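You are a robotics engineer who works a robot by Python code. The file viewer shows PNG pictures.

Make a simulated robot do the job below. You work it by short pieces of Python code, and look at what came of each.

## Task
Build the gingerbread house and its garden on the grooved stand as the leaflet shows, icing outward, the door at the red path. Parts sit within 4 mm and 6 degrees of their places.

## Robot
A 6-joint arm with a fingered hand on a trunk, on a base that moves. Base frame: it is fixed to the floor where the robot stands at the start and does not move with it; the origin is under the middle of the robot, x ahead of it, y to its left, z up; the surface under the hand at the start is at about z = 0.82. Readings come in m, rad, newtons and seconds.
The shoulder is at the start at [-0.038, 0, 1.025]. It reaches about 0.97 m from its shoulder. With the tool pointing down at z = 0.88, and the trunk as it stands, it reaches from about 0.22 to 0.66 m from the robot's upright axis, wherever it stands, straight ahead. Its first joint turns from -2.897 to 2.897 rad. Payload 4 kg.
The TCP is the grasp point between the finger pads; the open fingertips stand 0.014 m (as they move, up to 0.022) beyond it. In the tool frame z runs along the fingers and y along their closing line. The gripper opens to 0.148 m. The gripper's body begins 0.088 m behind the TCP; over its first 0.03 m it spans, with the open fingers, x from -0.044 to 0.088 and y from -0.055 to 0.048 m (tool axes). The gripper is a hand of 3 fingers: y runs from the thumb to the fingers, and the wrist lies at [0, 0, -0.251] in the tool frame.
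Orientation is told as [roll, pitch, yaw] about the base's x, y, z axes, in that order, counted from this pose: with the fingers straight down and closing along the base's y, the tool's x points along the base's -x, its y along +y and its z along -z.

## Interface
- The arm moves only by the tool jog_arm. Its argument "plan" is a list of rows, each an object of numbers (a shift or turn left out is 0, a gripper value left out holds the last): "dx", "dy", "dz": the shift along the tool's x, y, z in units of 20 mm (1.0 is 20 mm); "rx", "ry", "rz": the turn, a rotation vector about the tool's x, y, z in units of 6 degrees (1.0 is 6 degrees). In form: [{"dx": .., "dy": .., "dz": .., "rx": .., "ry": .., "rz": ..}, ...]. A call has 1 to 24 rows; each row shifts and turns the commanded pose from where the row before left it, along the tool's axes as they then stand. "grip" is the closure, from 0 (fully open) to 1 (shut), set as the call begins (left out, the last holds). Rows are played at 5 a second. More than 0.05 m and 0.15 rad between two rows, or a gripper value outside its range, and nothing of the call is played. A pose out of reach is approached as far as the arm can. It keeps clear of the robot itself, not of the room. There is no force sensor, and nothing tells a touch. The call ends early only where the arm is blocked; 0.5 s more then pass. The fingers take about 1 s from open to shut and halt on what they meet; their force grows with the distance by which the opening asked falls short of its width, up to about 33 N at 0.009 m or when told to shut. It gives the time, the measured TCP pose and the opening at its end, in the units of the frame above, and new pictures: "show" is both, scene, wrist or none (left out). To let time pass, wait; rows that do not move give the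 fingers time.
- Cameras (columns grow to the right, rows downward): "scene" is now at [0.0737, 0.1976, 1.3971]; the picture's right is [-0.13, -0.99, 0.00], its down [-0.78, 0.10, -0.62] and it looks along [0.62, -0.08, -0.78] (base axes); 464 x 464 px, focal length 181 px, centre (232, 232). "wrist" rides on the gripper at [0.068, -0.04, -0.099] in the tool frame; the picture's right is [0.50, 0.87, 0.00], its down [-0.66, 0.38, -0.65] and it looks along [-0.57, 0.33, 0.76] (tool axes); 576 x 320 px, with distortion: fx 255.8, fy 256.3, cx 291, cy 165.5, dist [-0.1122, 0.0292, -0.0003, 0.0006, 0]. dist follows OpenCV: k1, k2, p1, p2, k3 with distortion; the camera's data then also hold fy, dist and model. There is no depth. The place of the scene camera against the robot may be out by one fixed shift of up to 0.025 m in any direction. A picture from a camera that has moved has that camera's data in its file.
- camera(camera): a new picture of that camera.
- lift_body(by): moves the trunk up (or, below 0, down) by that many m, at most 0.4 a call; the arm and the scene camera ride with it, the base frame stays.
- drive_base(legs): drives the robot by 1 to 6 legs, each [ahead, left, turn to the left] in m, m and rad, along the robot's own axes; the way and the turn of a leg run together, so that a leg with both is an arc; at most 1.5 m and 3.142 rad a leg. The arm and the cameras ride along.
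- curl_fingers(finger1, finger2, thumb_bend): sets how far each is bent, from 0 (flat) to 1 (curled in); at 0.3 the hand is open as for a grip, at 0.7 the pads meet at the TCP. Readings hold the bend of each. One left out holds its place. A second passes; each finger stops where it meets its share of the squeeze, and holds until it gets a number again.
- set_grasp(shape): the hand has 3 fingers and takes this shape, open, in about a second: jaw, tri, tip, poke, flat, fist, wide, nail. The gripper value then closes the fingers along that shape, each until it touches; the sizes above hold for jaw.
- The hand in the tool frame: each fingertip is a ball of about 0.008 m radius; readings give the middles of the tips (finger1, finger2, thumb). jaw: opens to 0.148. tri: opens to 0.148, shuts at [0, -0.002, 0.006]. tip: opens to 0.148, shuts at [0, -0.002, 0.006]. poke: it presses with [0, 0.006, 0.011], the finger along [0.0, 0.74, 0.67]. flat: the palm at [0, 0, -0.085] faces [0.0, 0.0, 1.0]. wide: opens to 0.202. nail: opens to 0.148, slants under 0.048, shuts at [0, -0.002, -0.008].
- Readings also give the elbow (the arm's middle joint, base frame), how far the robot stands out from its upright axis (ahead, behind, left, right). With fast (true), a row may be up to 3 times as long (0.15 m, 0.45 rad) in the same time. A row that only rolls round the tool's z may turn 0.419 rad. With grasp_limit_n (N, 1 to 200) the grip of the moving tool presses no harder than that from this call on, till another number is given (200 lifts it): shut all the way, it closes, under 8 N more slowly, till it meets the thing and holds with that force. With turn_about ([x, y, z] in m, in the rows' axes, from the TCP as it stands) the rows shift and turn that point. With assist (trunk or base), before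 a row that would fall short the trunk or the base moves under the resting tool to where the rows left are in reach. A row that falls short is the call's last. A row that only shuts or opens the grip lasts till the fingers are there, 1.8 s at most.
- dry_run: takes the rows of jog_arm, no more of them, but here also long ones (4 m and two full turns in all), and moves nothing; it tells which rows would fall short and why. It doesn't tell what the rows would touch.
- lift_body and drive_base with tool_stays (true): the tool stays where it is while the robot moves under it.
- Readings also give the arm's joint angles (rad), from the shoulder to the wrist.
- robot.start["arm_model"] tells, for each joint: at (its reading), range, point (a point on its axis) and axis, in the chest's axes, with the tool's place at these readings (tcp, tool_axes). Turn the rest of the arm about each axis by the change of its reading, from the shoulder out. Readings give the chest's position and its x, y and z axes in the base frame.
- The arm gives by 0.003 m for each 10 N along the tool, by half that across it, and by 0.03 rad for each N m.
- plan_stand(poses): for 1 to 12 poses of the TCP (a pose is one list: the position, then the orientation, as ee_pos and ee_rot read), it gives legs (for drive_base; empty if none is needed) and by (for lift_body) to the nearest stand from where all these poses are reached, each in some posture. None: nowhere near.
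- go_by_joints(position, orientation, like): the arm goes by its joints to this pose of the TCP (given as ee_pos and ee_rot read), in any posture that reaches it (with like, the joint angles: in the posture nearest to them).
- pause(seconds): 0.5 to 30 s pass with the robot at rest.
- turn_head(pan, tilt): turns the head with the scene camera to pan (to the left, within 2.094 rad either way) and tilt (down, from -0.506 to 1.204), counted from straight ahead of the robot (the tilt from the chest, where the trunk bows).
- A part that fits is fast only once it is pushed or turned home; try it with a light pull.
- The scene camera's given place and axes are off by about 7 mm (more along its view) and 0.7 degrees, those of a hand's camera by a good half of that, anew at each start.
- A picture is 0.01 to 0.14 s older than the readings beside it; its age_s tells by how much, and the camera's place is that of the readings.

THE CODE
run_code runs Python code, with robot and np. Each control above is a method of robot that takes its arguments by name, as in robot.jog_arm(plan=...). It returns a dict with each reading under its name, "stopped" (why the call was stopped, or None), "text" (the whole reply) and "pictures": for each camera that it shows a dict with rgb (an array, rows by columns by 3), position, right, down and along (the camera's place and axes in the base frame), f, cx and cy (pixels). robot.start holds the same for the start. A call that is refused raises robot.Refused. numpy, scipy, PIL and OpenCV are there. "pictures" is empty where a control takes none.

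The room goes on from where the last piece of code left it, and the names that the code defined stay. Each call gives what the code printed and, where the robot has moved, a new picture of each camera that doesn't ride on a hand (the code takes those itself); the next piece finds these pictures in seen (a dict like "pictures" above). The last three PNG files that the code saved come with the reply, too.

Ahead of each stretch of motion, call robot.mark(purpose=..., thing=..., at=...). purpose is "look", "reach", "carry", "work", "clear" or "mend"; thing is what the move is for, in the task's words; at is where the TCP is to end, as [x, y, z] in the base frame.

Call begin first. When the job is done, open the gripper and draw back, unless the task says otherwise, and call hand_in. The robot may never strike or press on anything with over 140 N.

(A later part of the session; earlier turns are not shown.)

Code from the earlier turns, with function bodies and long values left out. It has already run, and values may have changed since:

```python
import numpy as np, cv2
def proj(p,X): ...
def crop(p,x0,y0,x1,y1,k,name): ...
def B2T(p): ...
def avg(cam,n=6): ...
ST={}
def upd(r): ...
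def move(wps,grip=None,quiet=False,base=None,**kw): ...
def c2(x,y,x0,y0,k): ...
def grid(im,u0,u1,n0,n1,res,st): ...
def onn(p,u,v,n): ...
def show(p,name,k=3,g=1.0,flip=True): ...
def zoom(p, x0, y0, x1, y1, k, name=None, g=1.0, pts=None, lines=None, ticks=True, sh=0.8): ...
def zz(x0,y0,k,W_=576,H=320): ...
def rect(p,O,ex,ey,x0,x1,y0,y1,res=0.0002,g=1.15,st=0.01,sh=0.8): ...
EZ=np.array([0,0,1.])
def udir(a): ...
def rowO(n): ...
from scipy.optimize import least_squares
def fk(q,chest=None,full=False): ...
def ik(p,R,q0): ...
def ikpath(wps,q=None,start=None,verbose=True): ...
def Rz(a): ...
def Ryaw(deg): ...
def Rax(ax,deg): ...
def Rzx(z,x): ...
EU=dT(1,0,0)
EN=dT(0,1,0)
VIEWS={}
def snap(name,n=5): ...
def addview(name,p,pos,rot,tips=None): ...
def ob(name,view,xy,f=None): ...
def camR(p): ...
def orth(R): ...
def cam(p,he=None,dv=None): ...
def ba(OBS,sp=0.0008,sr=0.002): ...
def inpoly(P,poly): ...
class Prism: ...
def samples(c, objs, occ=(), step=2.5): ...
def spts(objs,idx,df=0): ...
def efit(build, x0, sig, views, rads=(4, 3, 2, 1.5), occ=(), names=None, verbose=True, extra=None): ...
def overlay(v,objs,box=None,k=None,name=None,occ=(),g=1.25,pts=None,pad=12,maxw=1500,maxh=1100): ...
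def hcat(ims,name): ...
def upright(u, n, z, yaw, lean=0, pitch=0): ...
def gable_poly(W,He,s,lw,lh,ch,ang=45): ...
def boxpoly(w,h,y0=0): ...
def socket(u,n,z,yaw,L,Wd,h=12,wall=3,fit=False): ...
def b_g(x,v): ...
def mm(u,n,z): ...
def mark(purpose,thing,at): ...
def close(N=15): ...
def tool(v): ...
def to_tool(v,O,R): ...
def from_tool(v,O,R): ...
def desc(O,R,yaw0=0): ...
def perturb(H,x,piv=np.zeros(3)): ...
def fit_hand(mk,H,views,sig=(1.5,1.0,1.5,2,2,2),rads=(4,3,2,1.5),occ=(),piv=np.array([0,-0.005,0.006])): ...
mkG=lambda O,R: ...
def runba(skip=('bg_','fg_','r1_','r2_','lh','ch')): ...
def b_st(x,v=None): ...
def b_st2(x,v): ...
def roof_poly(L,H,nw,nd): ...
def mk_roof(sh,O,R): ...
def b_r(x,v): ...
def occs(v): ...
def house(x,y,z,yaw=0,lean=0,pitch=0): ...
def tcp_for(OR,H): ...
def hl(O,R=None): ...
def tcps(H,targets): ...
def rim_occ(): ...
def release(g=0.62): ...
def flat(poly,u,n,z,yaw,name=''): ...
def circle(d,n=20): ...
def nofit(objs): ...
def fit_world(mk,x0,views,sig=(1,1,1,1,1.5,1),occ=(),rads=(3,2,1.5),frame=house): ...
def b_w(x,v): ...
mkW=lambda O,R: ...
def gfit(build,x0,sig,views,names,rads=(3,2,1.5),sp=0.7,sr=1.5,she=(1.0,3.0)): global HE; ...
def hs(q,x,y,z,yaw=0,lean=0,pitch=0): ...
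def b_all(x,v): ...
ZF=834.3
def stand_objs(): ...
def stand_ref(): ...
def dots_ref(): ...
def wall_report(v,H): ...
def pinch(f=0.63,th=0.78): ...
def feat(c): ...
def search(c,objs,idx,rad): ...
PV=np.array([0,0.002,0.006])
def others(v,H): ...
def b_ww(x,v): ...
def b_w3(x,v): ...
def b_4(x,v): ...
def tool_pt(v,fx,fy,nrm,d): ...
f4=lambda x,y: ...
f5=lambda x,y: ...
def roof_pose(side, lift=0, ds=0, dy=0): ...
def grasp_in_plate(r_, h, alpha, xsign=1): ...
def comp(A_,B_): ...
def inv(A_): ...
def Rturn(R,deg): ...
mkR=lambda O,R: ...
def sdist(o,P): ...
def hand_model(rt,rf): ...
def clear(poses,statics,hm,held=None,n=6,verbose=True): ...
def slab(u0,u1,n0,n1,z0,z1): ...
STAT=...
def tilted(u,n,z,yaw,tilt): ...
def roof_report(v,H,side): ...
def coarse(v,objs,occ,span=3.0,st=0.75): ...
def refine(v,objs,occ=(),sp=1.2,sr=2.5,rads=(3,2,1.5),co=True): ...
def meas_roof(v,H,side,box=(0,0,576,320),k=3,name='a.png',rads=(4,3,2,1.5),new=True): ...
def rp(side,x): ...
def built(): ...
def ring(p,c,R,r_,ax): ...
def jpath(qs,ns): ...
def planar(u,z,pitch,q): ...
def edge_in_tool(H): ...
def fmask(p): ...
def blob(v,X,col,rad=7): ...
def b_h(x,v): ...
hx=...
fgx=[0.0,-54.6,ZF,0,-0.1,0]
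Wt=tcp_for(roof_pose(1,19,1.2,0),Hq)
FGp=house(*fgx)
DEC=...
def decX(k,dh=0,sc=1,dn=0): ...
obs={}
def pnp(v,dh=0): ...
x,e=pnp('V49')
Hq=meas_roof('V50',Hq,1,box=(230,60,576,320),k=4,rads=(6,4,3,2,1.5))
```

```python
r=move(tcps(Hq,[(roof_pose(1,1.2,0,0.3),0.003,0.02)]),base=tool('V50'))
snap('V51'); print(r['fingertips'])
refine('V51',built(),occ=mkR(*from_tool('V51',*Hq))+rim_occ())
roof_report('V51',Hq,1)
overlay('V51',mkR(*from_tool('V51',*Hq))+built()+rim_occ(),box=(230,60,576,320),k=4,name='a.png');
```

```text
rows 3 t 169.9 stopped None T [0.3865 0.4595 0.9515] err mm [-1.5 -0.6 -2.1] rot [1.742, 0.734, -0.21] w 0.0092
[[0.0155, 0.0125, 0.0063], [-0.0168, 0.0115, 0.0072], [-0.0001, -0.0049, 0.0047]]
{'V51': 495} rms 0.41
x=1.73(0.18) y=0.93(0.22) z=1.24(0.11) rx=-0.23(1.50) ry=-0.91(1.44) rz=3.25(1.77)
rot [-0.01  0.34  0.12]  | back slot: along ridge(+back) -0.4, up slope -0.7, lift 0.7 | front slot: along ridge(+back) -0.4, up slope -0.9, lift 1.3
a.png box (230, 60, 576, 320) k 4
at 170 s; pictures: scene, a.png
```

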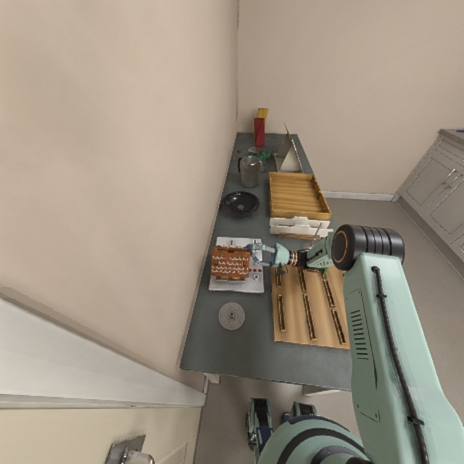

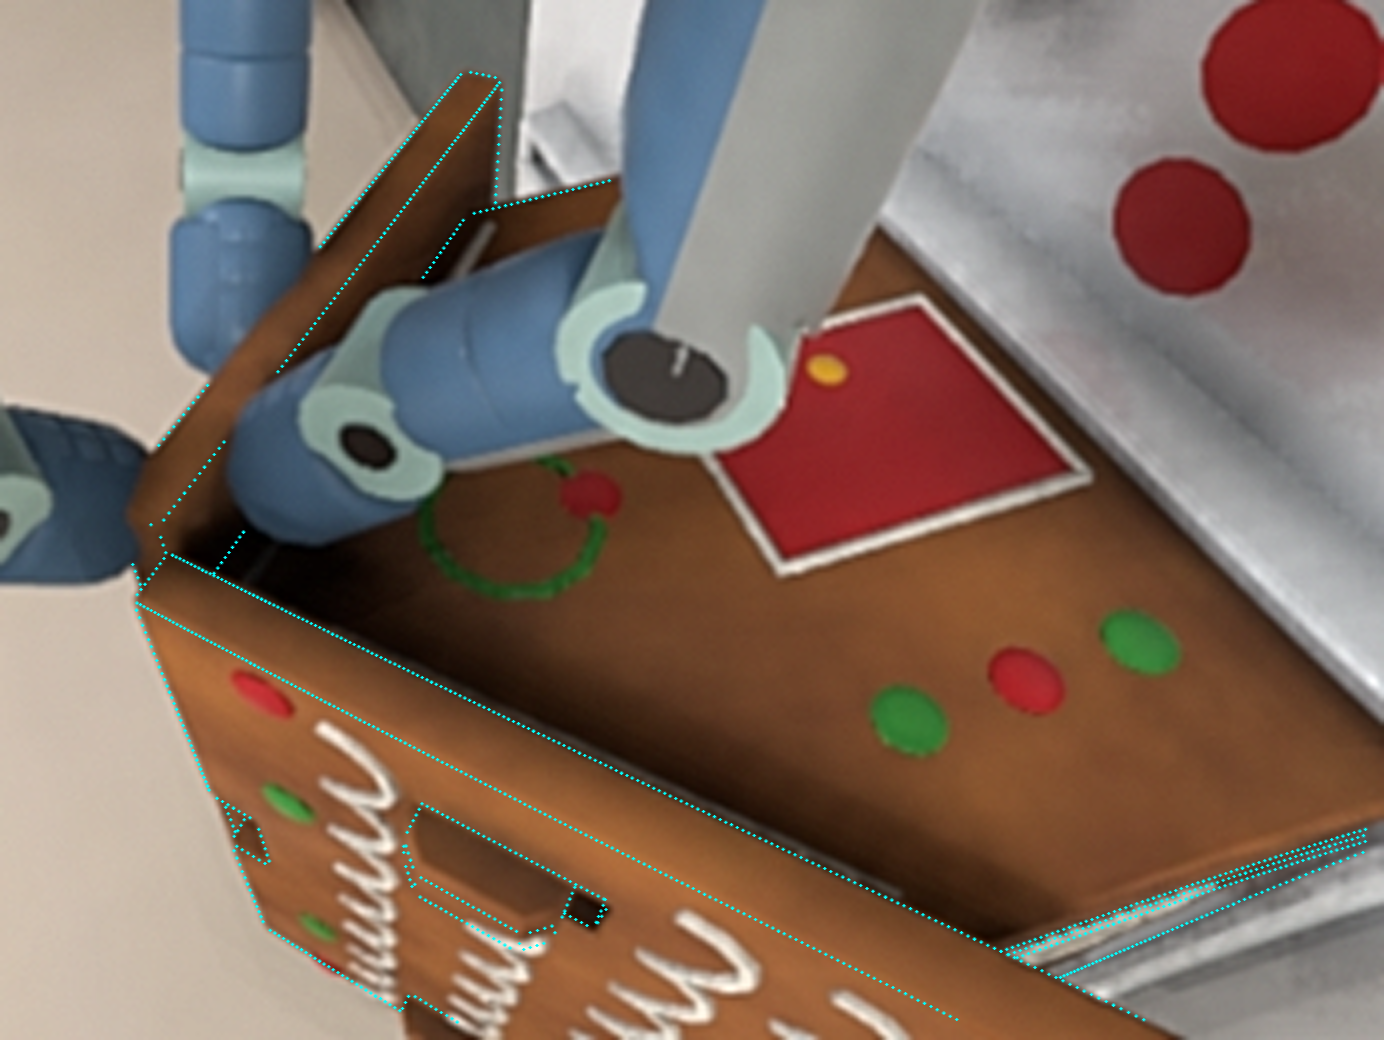

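```python
ey=-house(0,0,0)[1][:,2]
mark('clear','the right roof plate',ST['p']-ey*0.05+[0,0,0.02])
r=upd(robot.curl_fingers(finger1=0.58,finger2=0.58,thumb_bend=0.665)); print(r['bend'],r['fingertips'])
r=move([(ST['p']-ey*0.022,None,0.011),(ST['p']-ey*0.05+[0,0,0.025],None,0.02)])
snap('V52')
show(VIEWS['V52'],'a.png',3,1.2)
S6=avg('scene',4); crop(S6,195,225,275,305,12,'b.png')
```

```text
[0.57, 0.57, 0.68] [[0.028, 0.0174, 0.0055], [-0.0281, 0.0173, 0.0069], [-0.0001, -0.012, 0.0061]]
rows 4 t 172.3 stopped None T [0.3865 0.4103 0.9778] err mm [-0.4  1.   1.4] rot [1.74, 0.734, -0.21] w 0.0268
at 172 s; pictures: scene, a.png, b.png
```

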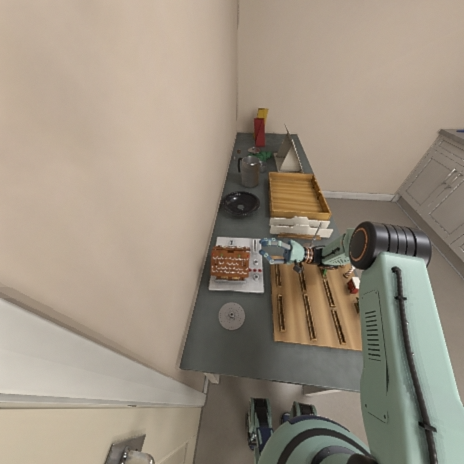

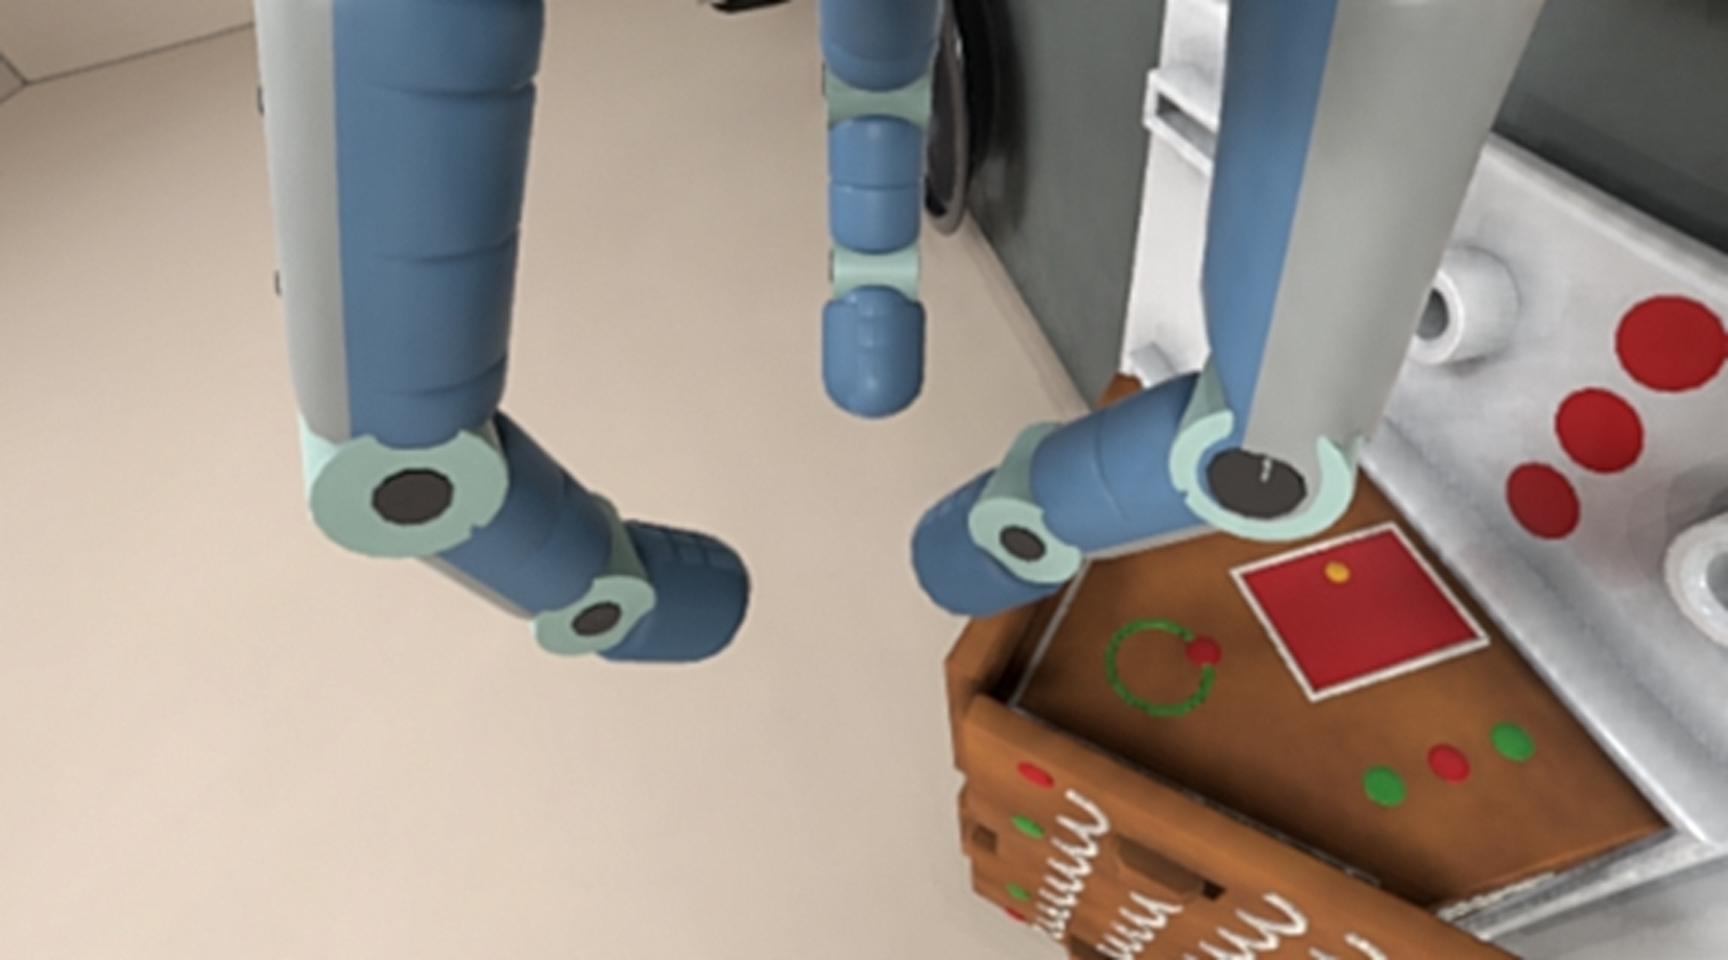

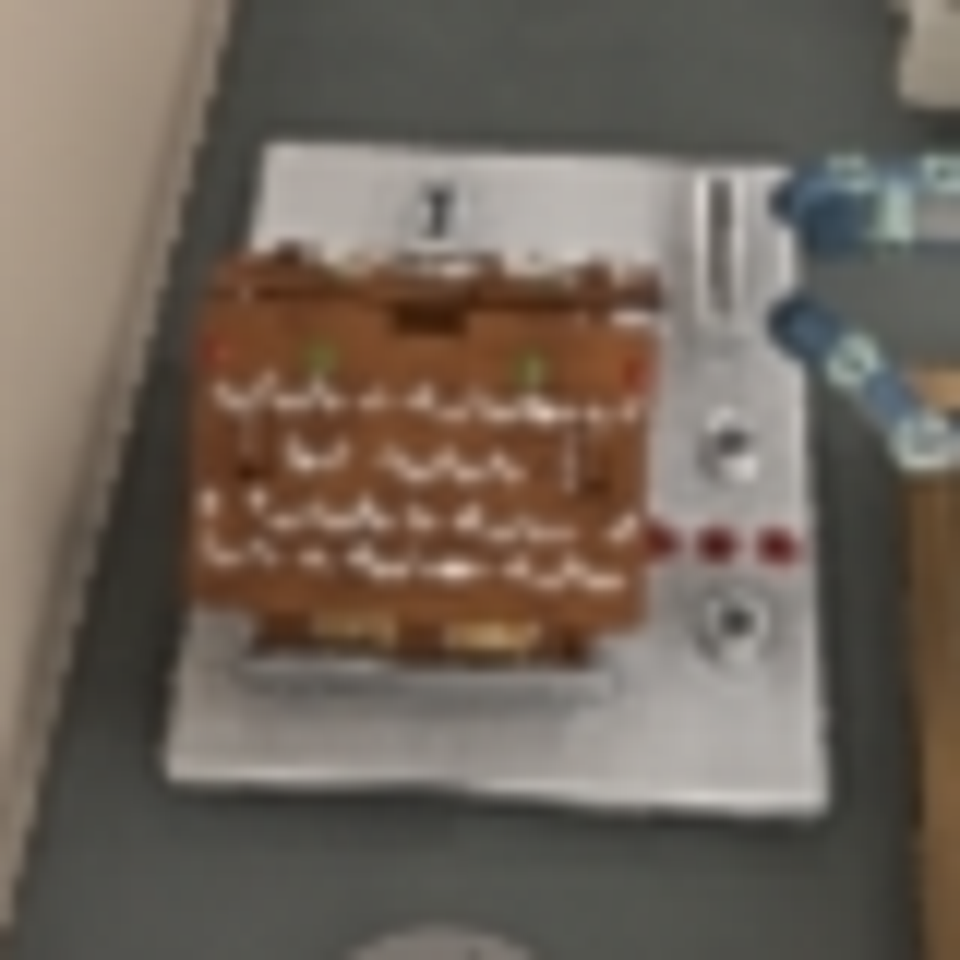

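```python
for v in ['W5','V1','V2','V3','V18','V26','V27','V43','V44','V47']:
    c=cam(VIEWS[v]); print(v,(B2T(c['position'])*1000).round(0), 'along',np.array([c['along']@EU,c['along']@EN,c['along'][2]]).round(2), (np.array([575,319])-proj(c,np.array([mm(322,42,880),mm(245,42,880),mm(160,42,860),mm(405,136,880),mm(382,41,880)]))).round(0).tolist())
show(VIEWS['W5'],'a.png',3,1.2); show(VIEWS['V47'],'b.png',3,1.2); show(VIEWS['V27'],'c.png',3,1.2)
```

```text
W5 [ 305.  -90. 1242.] along [-0.01  0.66 -0.75] [[297.0, 251.0], [244.0, 250.0], [190.0, 252.0], [347.0, 195.0], [339.0, 252.0]]
V1 [ 264.  340. 1196.] along [ 0.34 -0.57 -0.75] [[344.0, 149.0], [389.0, 167.0], [437.0, 196.0], [273.0, 168.0], [313.0, 136.0]]
V2 [ 281.  365. 1118.] along [-0.57 -0.32 -0.75] [[15.0, 212.0], [76.0, 165.0], [134.0, 135.0], [-51.0, 354.0], [-56.0, 262.0]]
V3 [ 275.  366. 1030.] along [-0.57 -0.32 -0.75] [[-87.0, 165.0], [21.0, 113.0], [102.0, 86.0], [-576.0, 474.0], [-327.0, 241.0]]
V18 [ 365.  169. 1049.] along [-0.57 -0.32 -0.75] [[167.0, 200.0], [227.0, 137.0], [274.0, 104.0], [185.0, 406.0], [102.0, 266.0]]
V26 [ 243.  171. 1049.] along [-0.57 -0.33 -0.75] [[8.0, 365.0], [124.0, 246.0], [208.0, 177.0], [-9019.0, 17506.0], [-513.0, 832.0]]
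V27 [244. 176. 994.] along [-0.57 -0.32 -0.75] [[-202.0, 389.0], [68.0, 199.0], [186.0, 130.0], [-74094418.0, 106079416.0], [-7795.0, 5106.0]]
V43 [ 199.  274. 1048.] along [ 0.75 -0.34 -0.57] [[178.0, 48.0], [154.0, -33.0], [125.0, -196.0], [256.0, 132.0], [192.0, 93.0]]
V44 [200. 274. 979.] along [ 0.75 -0.35 -0.56] [[127.0, 78.0], [82.0, -12.0], [-27.0, -272.0], [220.0, 173.0], [151.0, 125.0]]
V47 [ 311.  277. 1019.] along [ 0.75 -0.35 -0.56] [[105.0, -81.0], [-111.0, -512.0], [-13631.0, -32931.0], [222.0, 51.0], [137.0, 5.0]]
at 172 s; pictures: a.png, b.png, c.png
```

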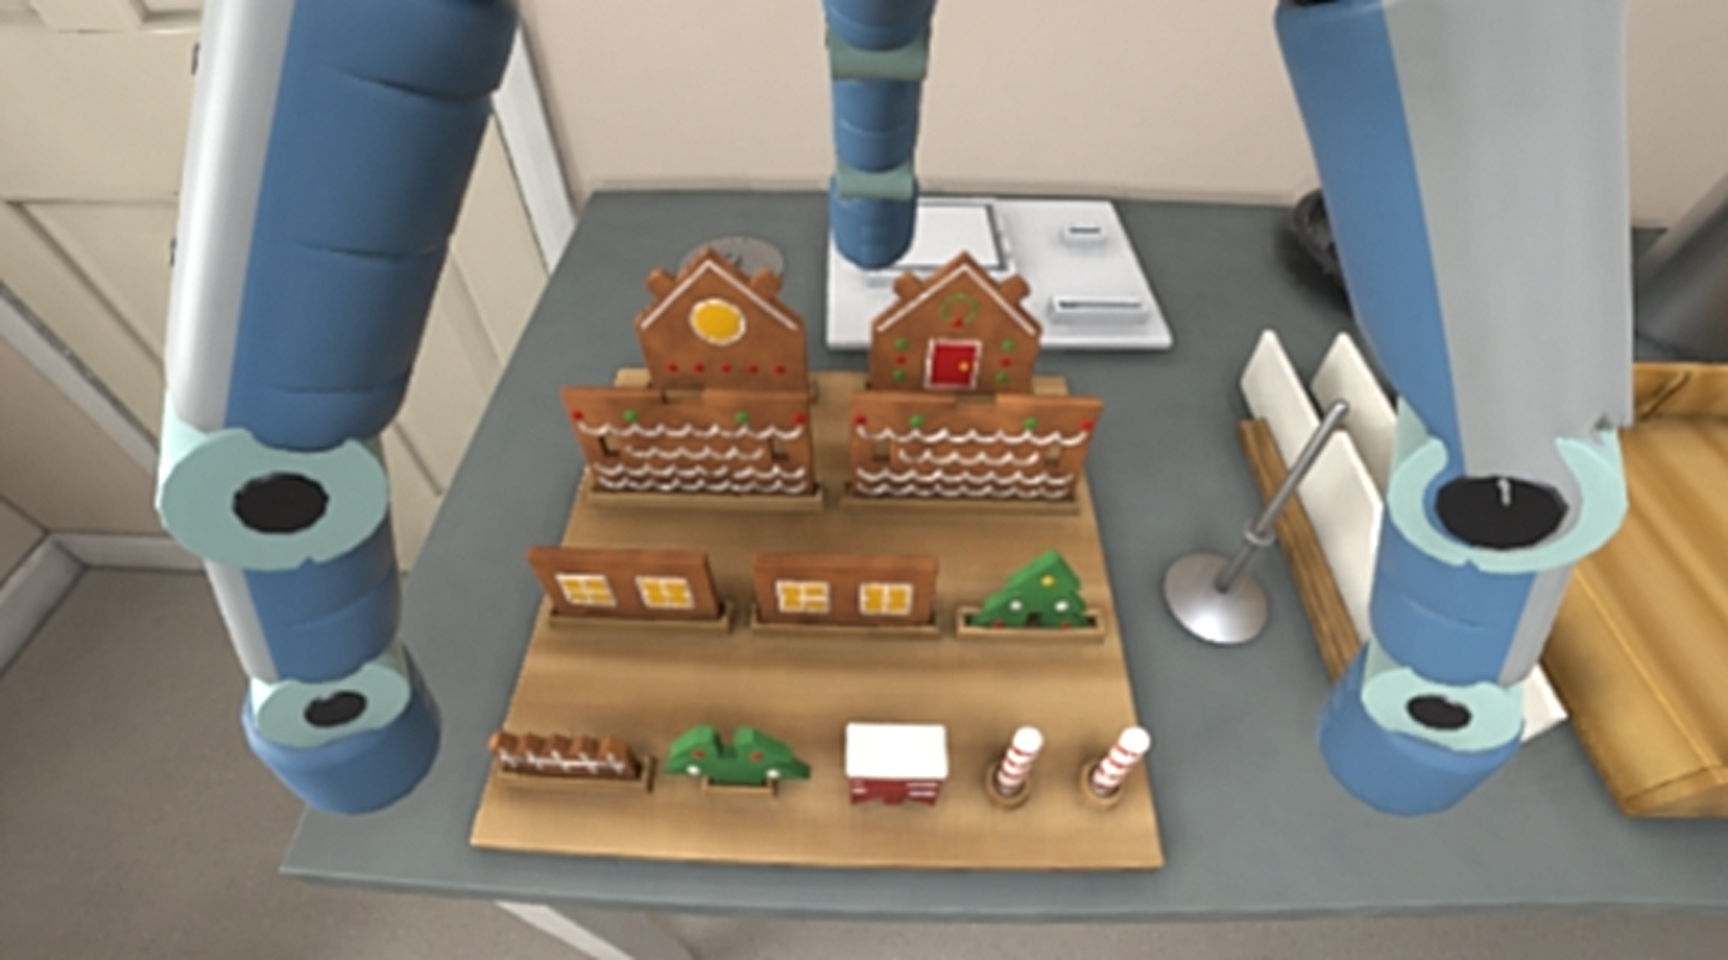

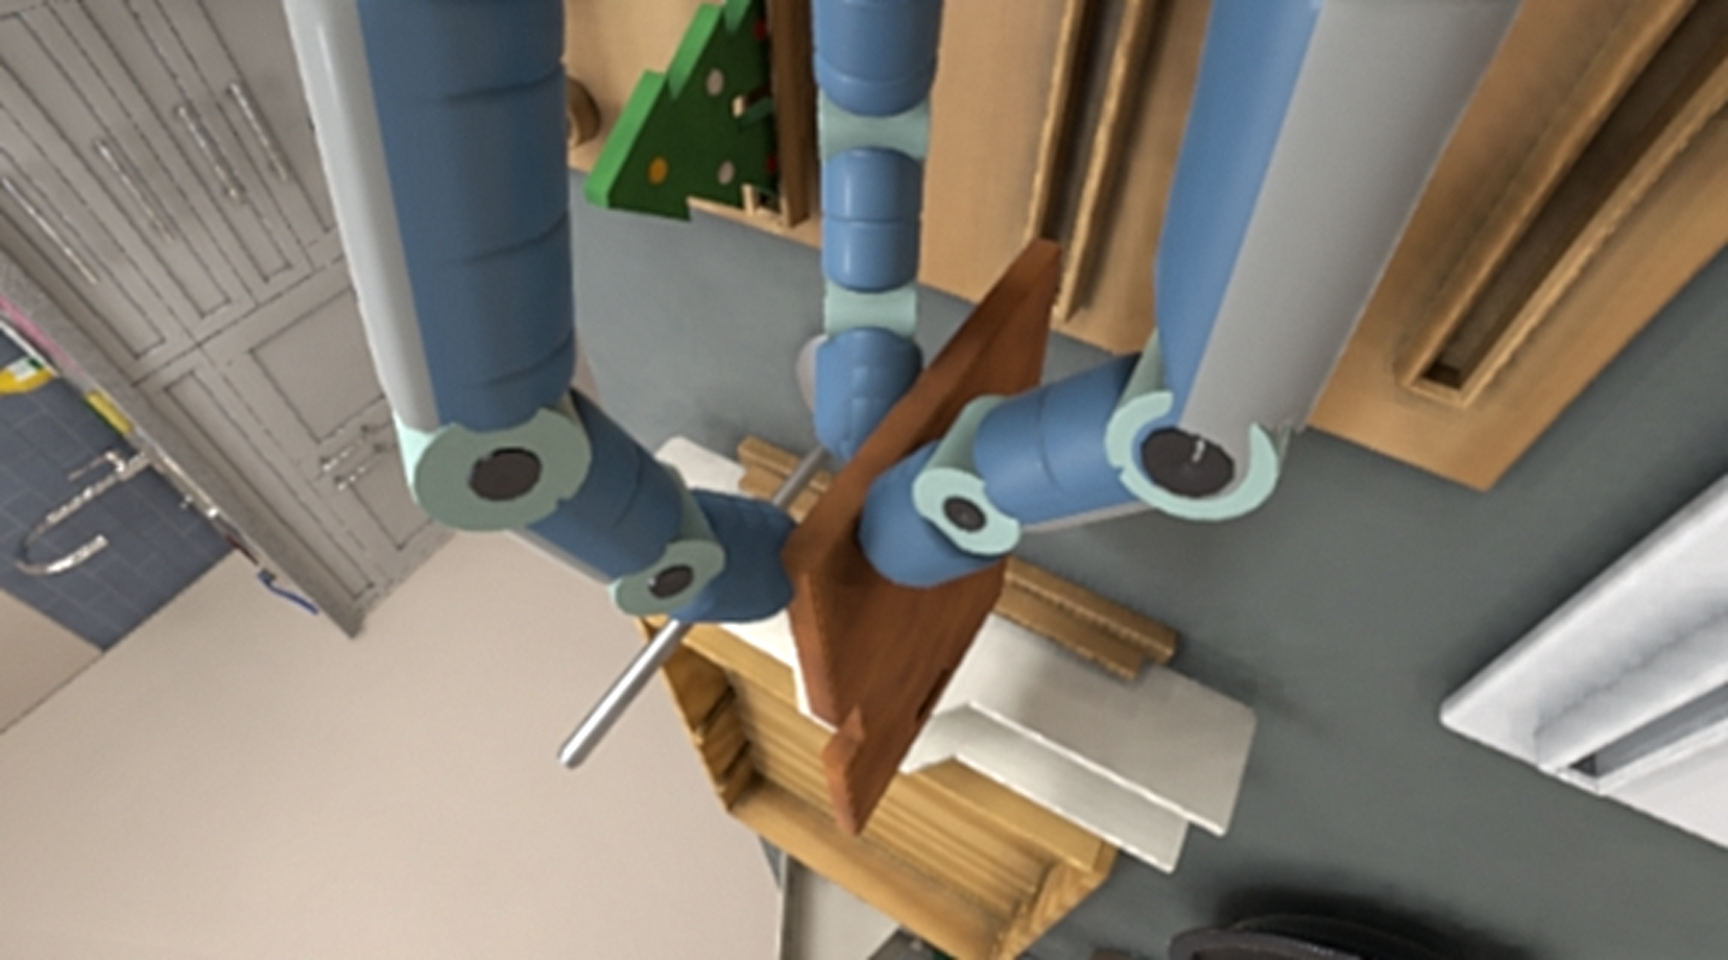

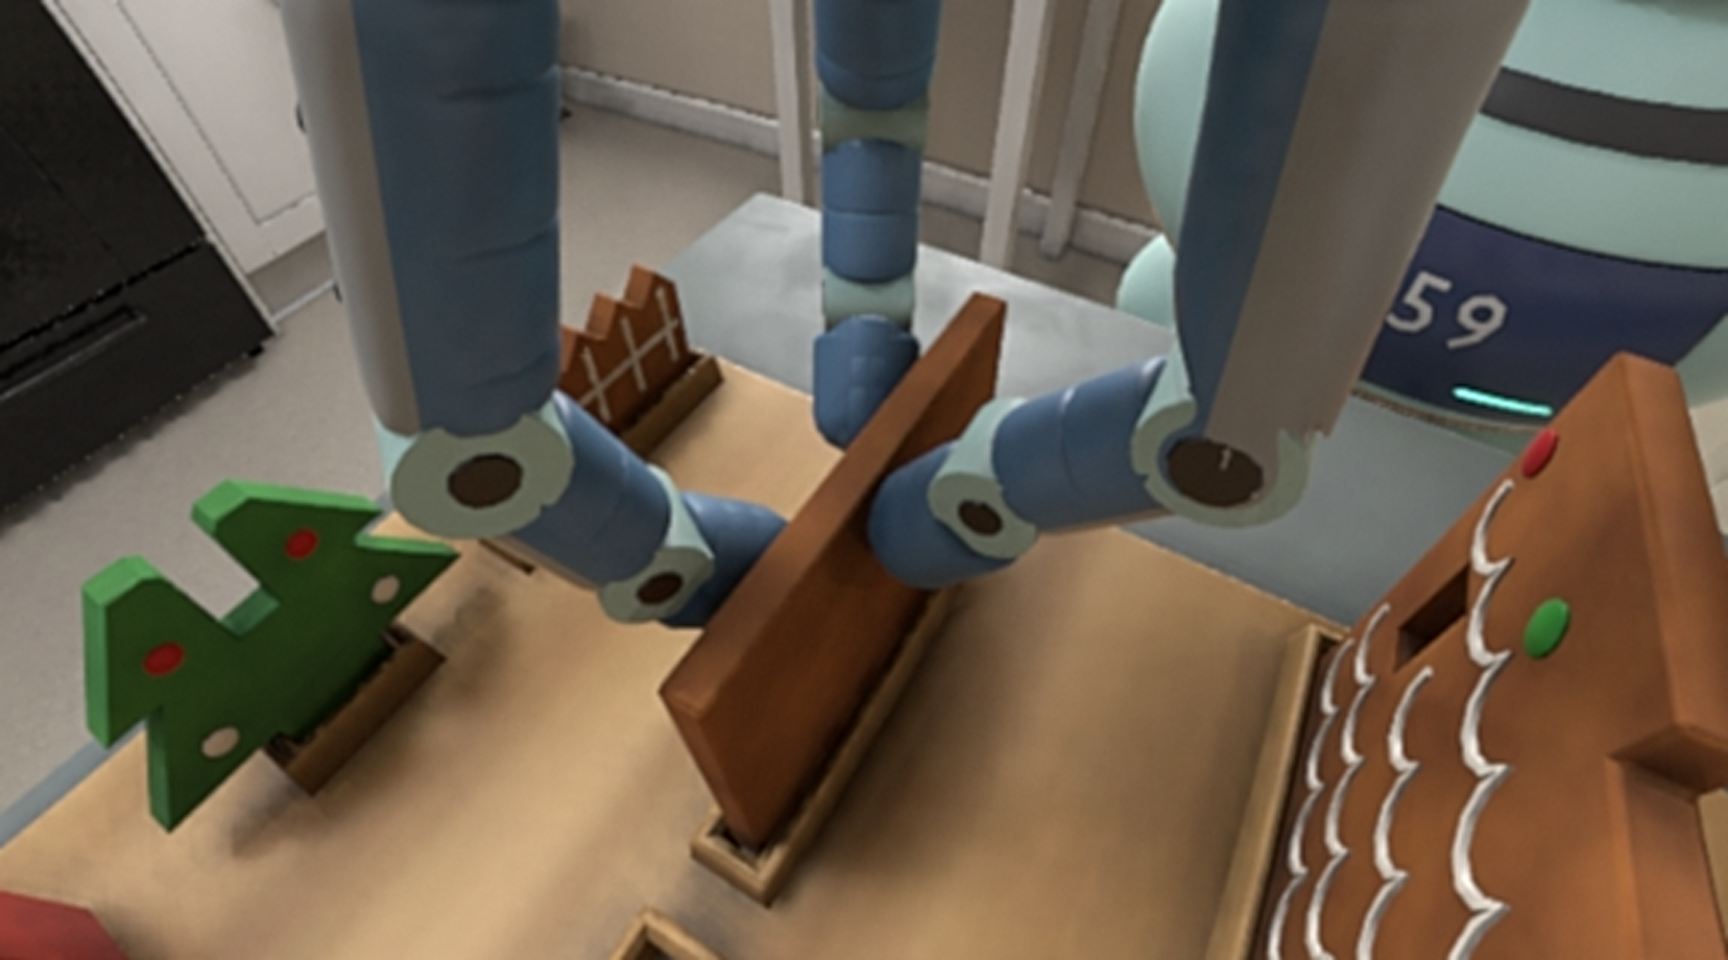

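```python
show(VIEWS['V18'],'a.png',3,1.3); show(VIEWS['V1'],'b.png',3,1.3); show(VIEWS['V43'],'c.png',3,1.3)
```

```text
at 172 s; pictures: a.png, b.png, c.png
```

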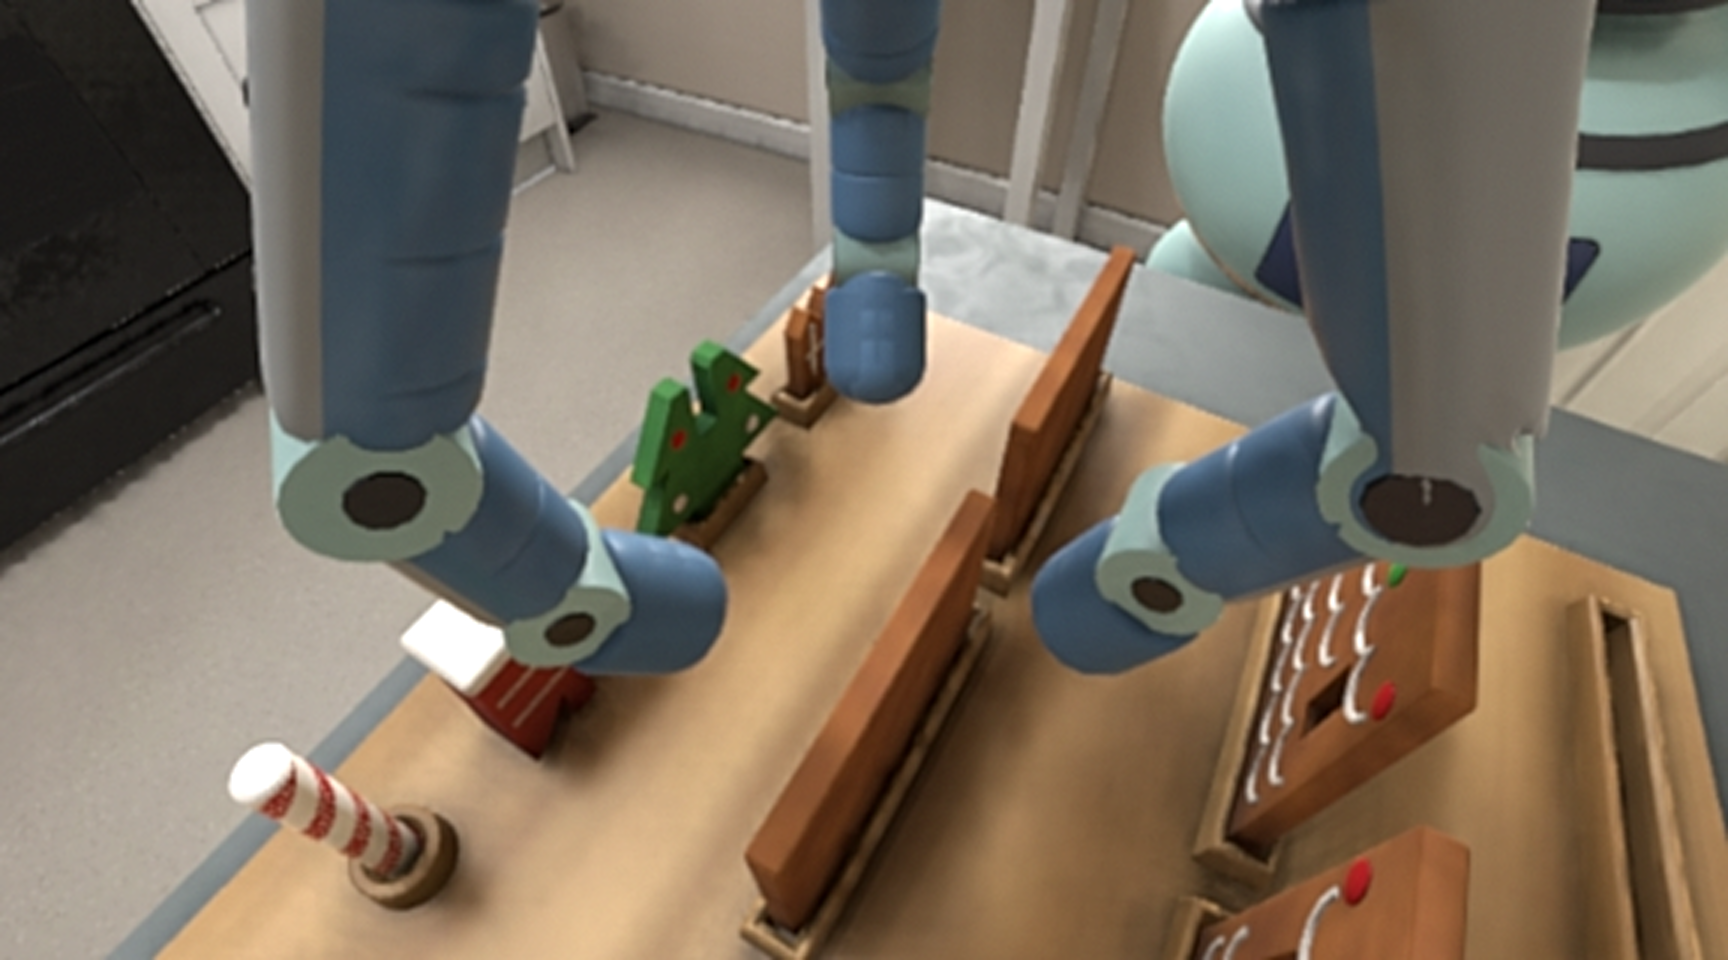

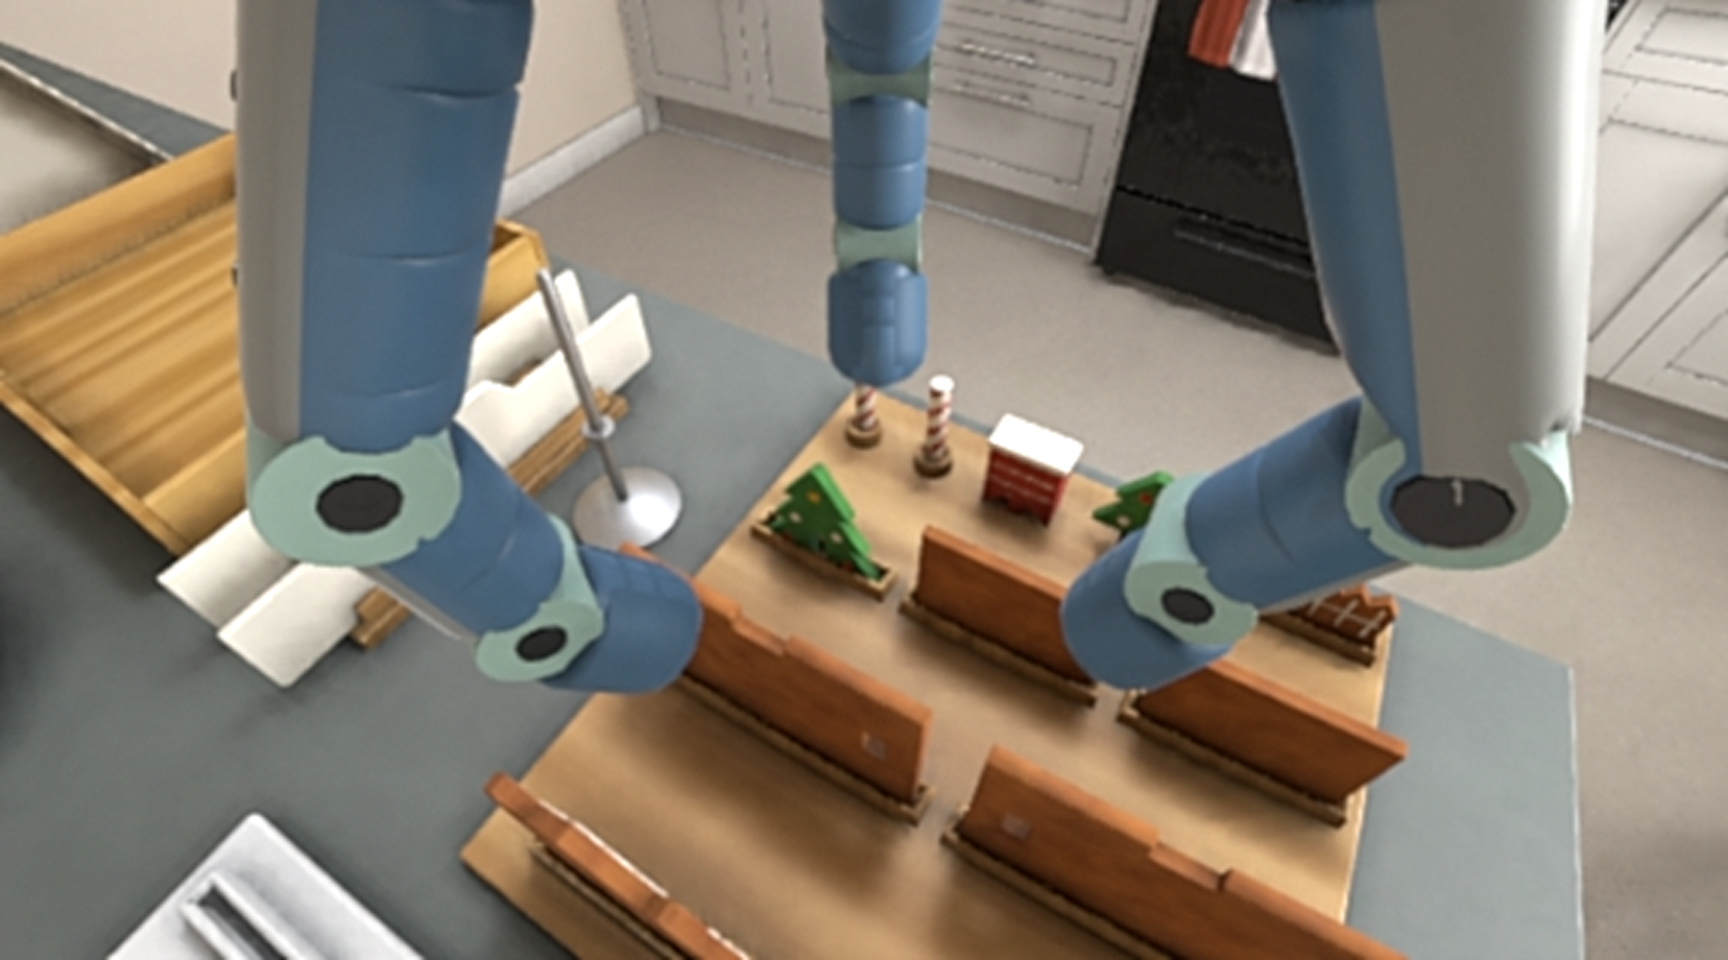

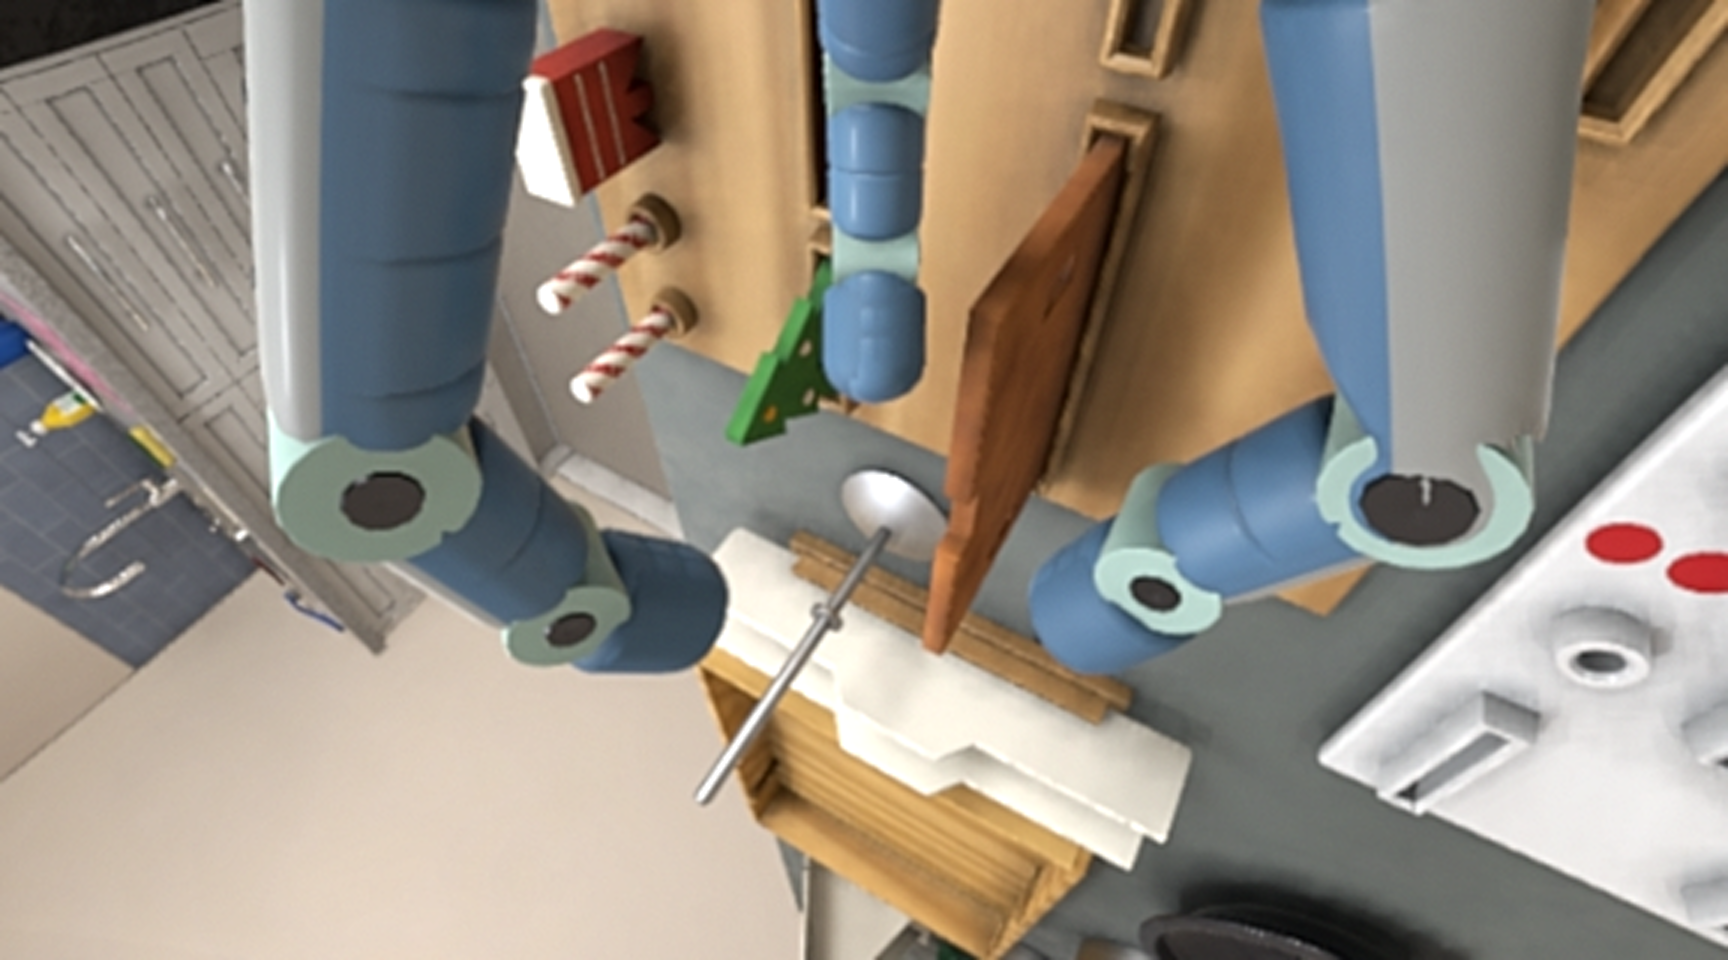

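```python
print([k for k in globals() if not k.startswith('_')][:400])
ims=[]
for v,n in (('V43',52.5),('V1',52.5),('V18',52.5),('W5',32)):
    ims.append(rect(cam(VIEWS[v]),mm(0,n,0),EU,EZ,0.285,0.360,0.820,0.900,res=0.00018,g=1.8))
hcat(ims,'a.png')
c=cam(VIEWS['V43']); zoom(c,160,0,240,80,12,'b.png',1.7)
c=cam(VIEWS['W5']); zoom(c,270,230,330,280,16,'c.png',1.5)
```

```text
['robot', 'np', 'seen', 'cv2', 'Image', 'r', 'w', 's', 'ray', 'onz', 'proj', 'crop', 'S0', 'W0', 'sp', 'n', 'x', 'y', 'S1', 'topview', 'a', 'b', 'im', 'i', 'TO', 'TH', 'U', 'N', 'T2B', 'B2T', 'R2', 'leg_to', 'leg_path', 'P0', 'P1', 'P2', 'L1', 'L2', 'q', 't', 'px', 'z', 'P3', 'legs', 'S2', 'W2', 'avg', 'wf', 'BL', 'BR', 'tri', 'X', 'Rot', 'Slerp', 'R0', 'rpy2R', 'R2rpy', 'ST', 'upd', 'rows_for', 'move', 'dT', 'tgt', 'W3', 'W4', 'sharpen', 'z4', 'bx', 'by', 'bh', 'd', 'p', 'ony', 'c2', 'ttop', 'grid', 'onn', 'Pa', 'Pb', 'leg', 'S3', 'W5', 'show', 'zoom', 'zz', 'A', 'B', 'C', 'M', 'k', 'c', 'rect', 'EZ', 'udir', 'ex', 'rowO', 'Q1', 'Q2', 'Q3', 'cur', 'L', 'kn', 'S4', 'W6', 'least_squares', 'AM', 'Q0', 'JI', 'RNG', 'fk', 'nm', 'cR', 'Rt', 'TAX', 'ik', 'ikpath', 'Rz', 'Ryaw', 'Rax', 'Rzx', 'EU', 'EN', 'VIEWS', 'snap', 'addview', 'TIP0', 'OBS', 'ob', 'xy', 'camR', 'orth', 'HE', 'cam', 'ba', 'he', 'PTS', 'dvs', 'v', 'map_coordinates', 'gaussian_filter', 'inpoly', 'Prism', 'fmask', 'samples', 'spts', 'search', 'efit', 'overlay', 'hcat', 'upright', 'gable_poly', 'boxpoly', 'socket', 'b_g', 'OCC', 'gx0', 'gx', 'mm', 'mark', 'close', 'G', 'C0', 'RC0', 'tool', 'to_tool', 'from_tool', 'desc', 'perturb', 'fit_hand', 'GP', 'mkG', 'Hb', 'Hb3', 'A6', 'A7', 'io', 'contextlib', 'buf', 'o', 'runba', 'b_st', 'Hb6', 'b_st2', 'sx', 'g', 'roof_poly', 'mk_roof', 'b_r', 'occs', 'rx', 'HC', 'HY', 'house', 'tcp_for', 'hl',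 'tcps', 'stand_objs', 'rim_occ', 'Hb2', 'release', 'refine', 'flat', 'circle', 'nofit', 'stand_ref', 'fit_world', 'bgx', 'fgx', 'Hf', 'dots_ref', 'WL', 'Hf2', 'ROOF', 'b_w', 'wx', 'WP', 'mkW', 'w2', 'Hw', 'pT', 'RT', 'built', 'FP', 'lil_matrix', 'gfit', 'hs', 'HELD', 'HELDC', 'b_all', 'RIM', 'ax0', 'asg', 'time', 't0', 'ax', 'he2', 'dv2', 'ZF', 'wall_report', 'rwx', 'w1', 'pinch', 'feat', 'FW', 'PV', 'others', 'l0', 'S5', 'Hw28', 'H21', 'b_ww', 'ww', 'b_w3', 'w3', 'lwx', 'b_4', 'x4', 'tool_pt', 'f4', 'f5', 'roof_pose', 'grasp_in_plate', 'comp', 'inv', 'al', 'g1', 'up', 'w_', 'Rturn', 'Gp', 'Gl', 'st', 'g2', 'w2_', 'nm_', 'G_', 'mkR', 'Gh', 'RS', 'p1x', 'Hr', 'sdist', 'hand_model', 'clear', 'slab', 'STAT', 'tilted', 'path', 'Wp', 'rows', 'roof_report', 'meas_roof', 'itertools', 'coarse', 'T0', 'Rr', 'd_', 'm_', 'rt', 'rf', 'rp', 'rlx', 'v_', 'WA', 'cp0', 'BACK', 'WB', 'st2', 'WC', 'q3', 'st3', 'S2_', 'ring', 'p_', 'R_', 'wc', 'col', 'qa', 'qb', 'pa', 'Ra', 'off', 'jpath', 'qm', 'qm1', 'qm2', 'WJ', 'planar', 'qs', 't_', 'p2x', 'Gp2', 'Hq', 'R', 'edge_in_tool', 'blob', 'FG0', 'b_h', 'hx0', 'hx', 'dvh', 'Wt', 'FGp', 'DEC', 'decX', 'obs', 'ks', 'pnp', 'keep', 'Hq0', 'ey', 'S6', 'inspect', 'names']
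at 172 s; pictures: a.png, b.png, c.png
```

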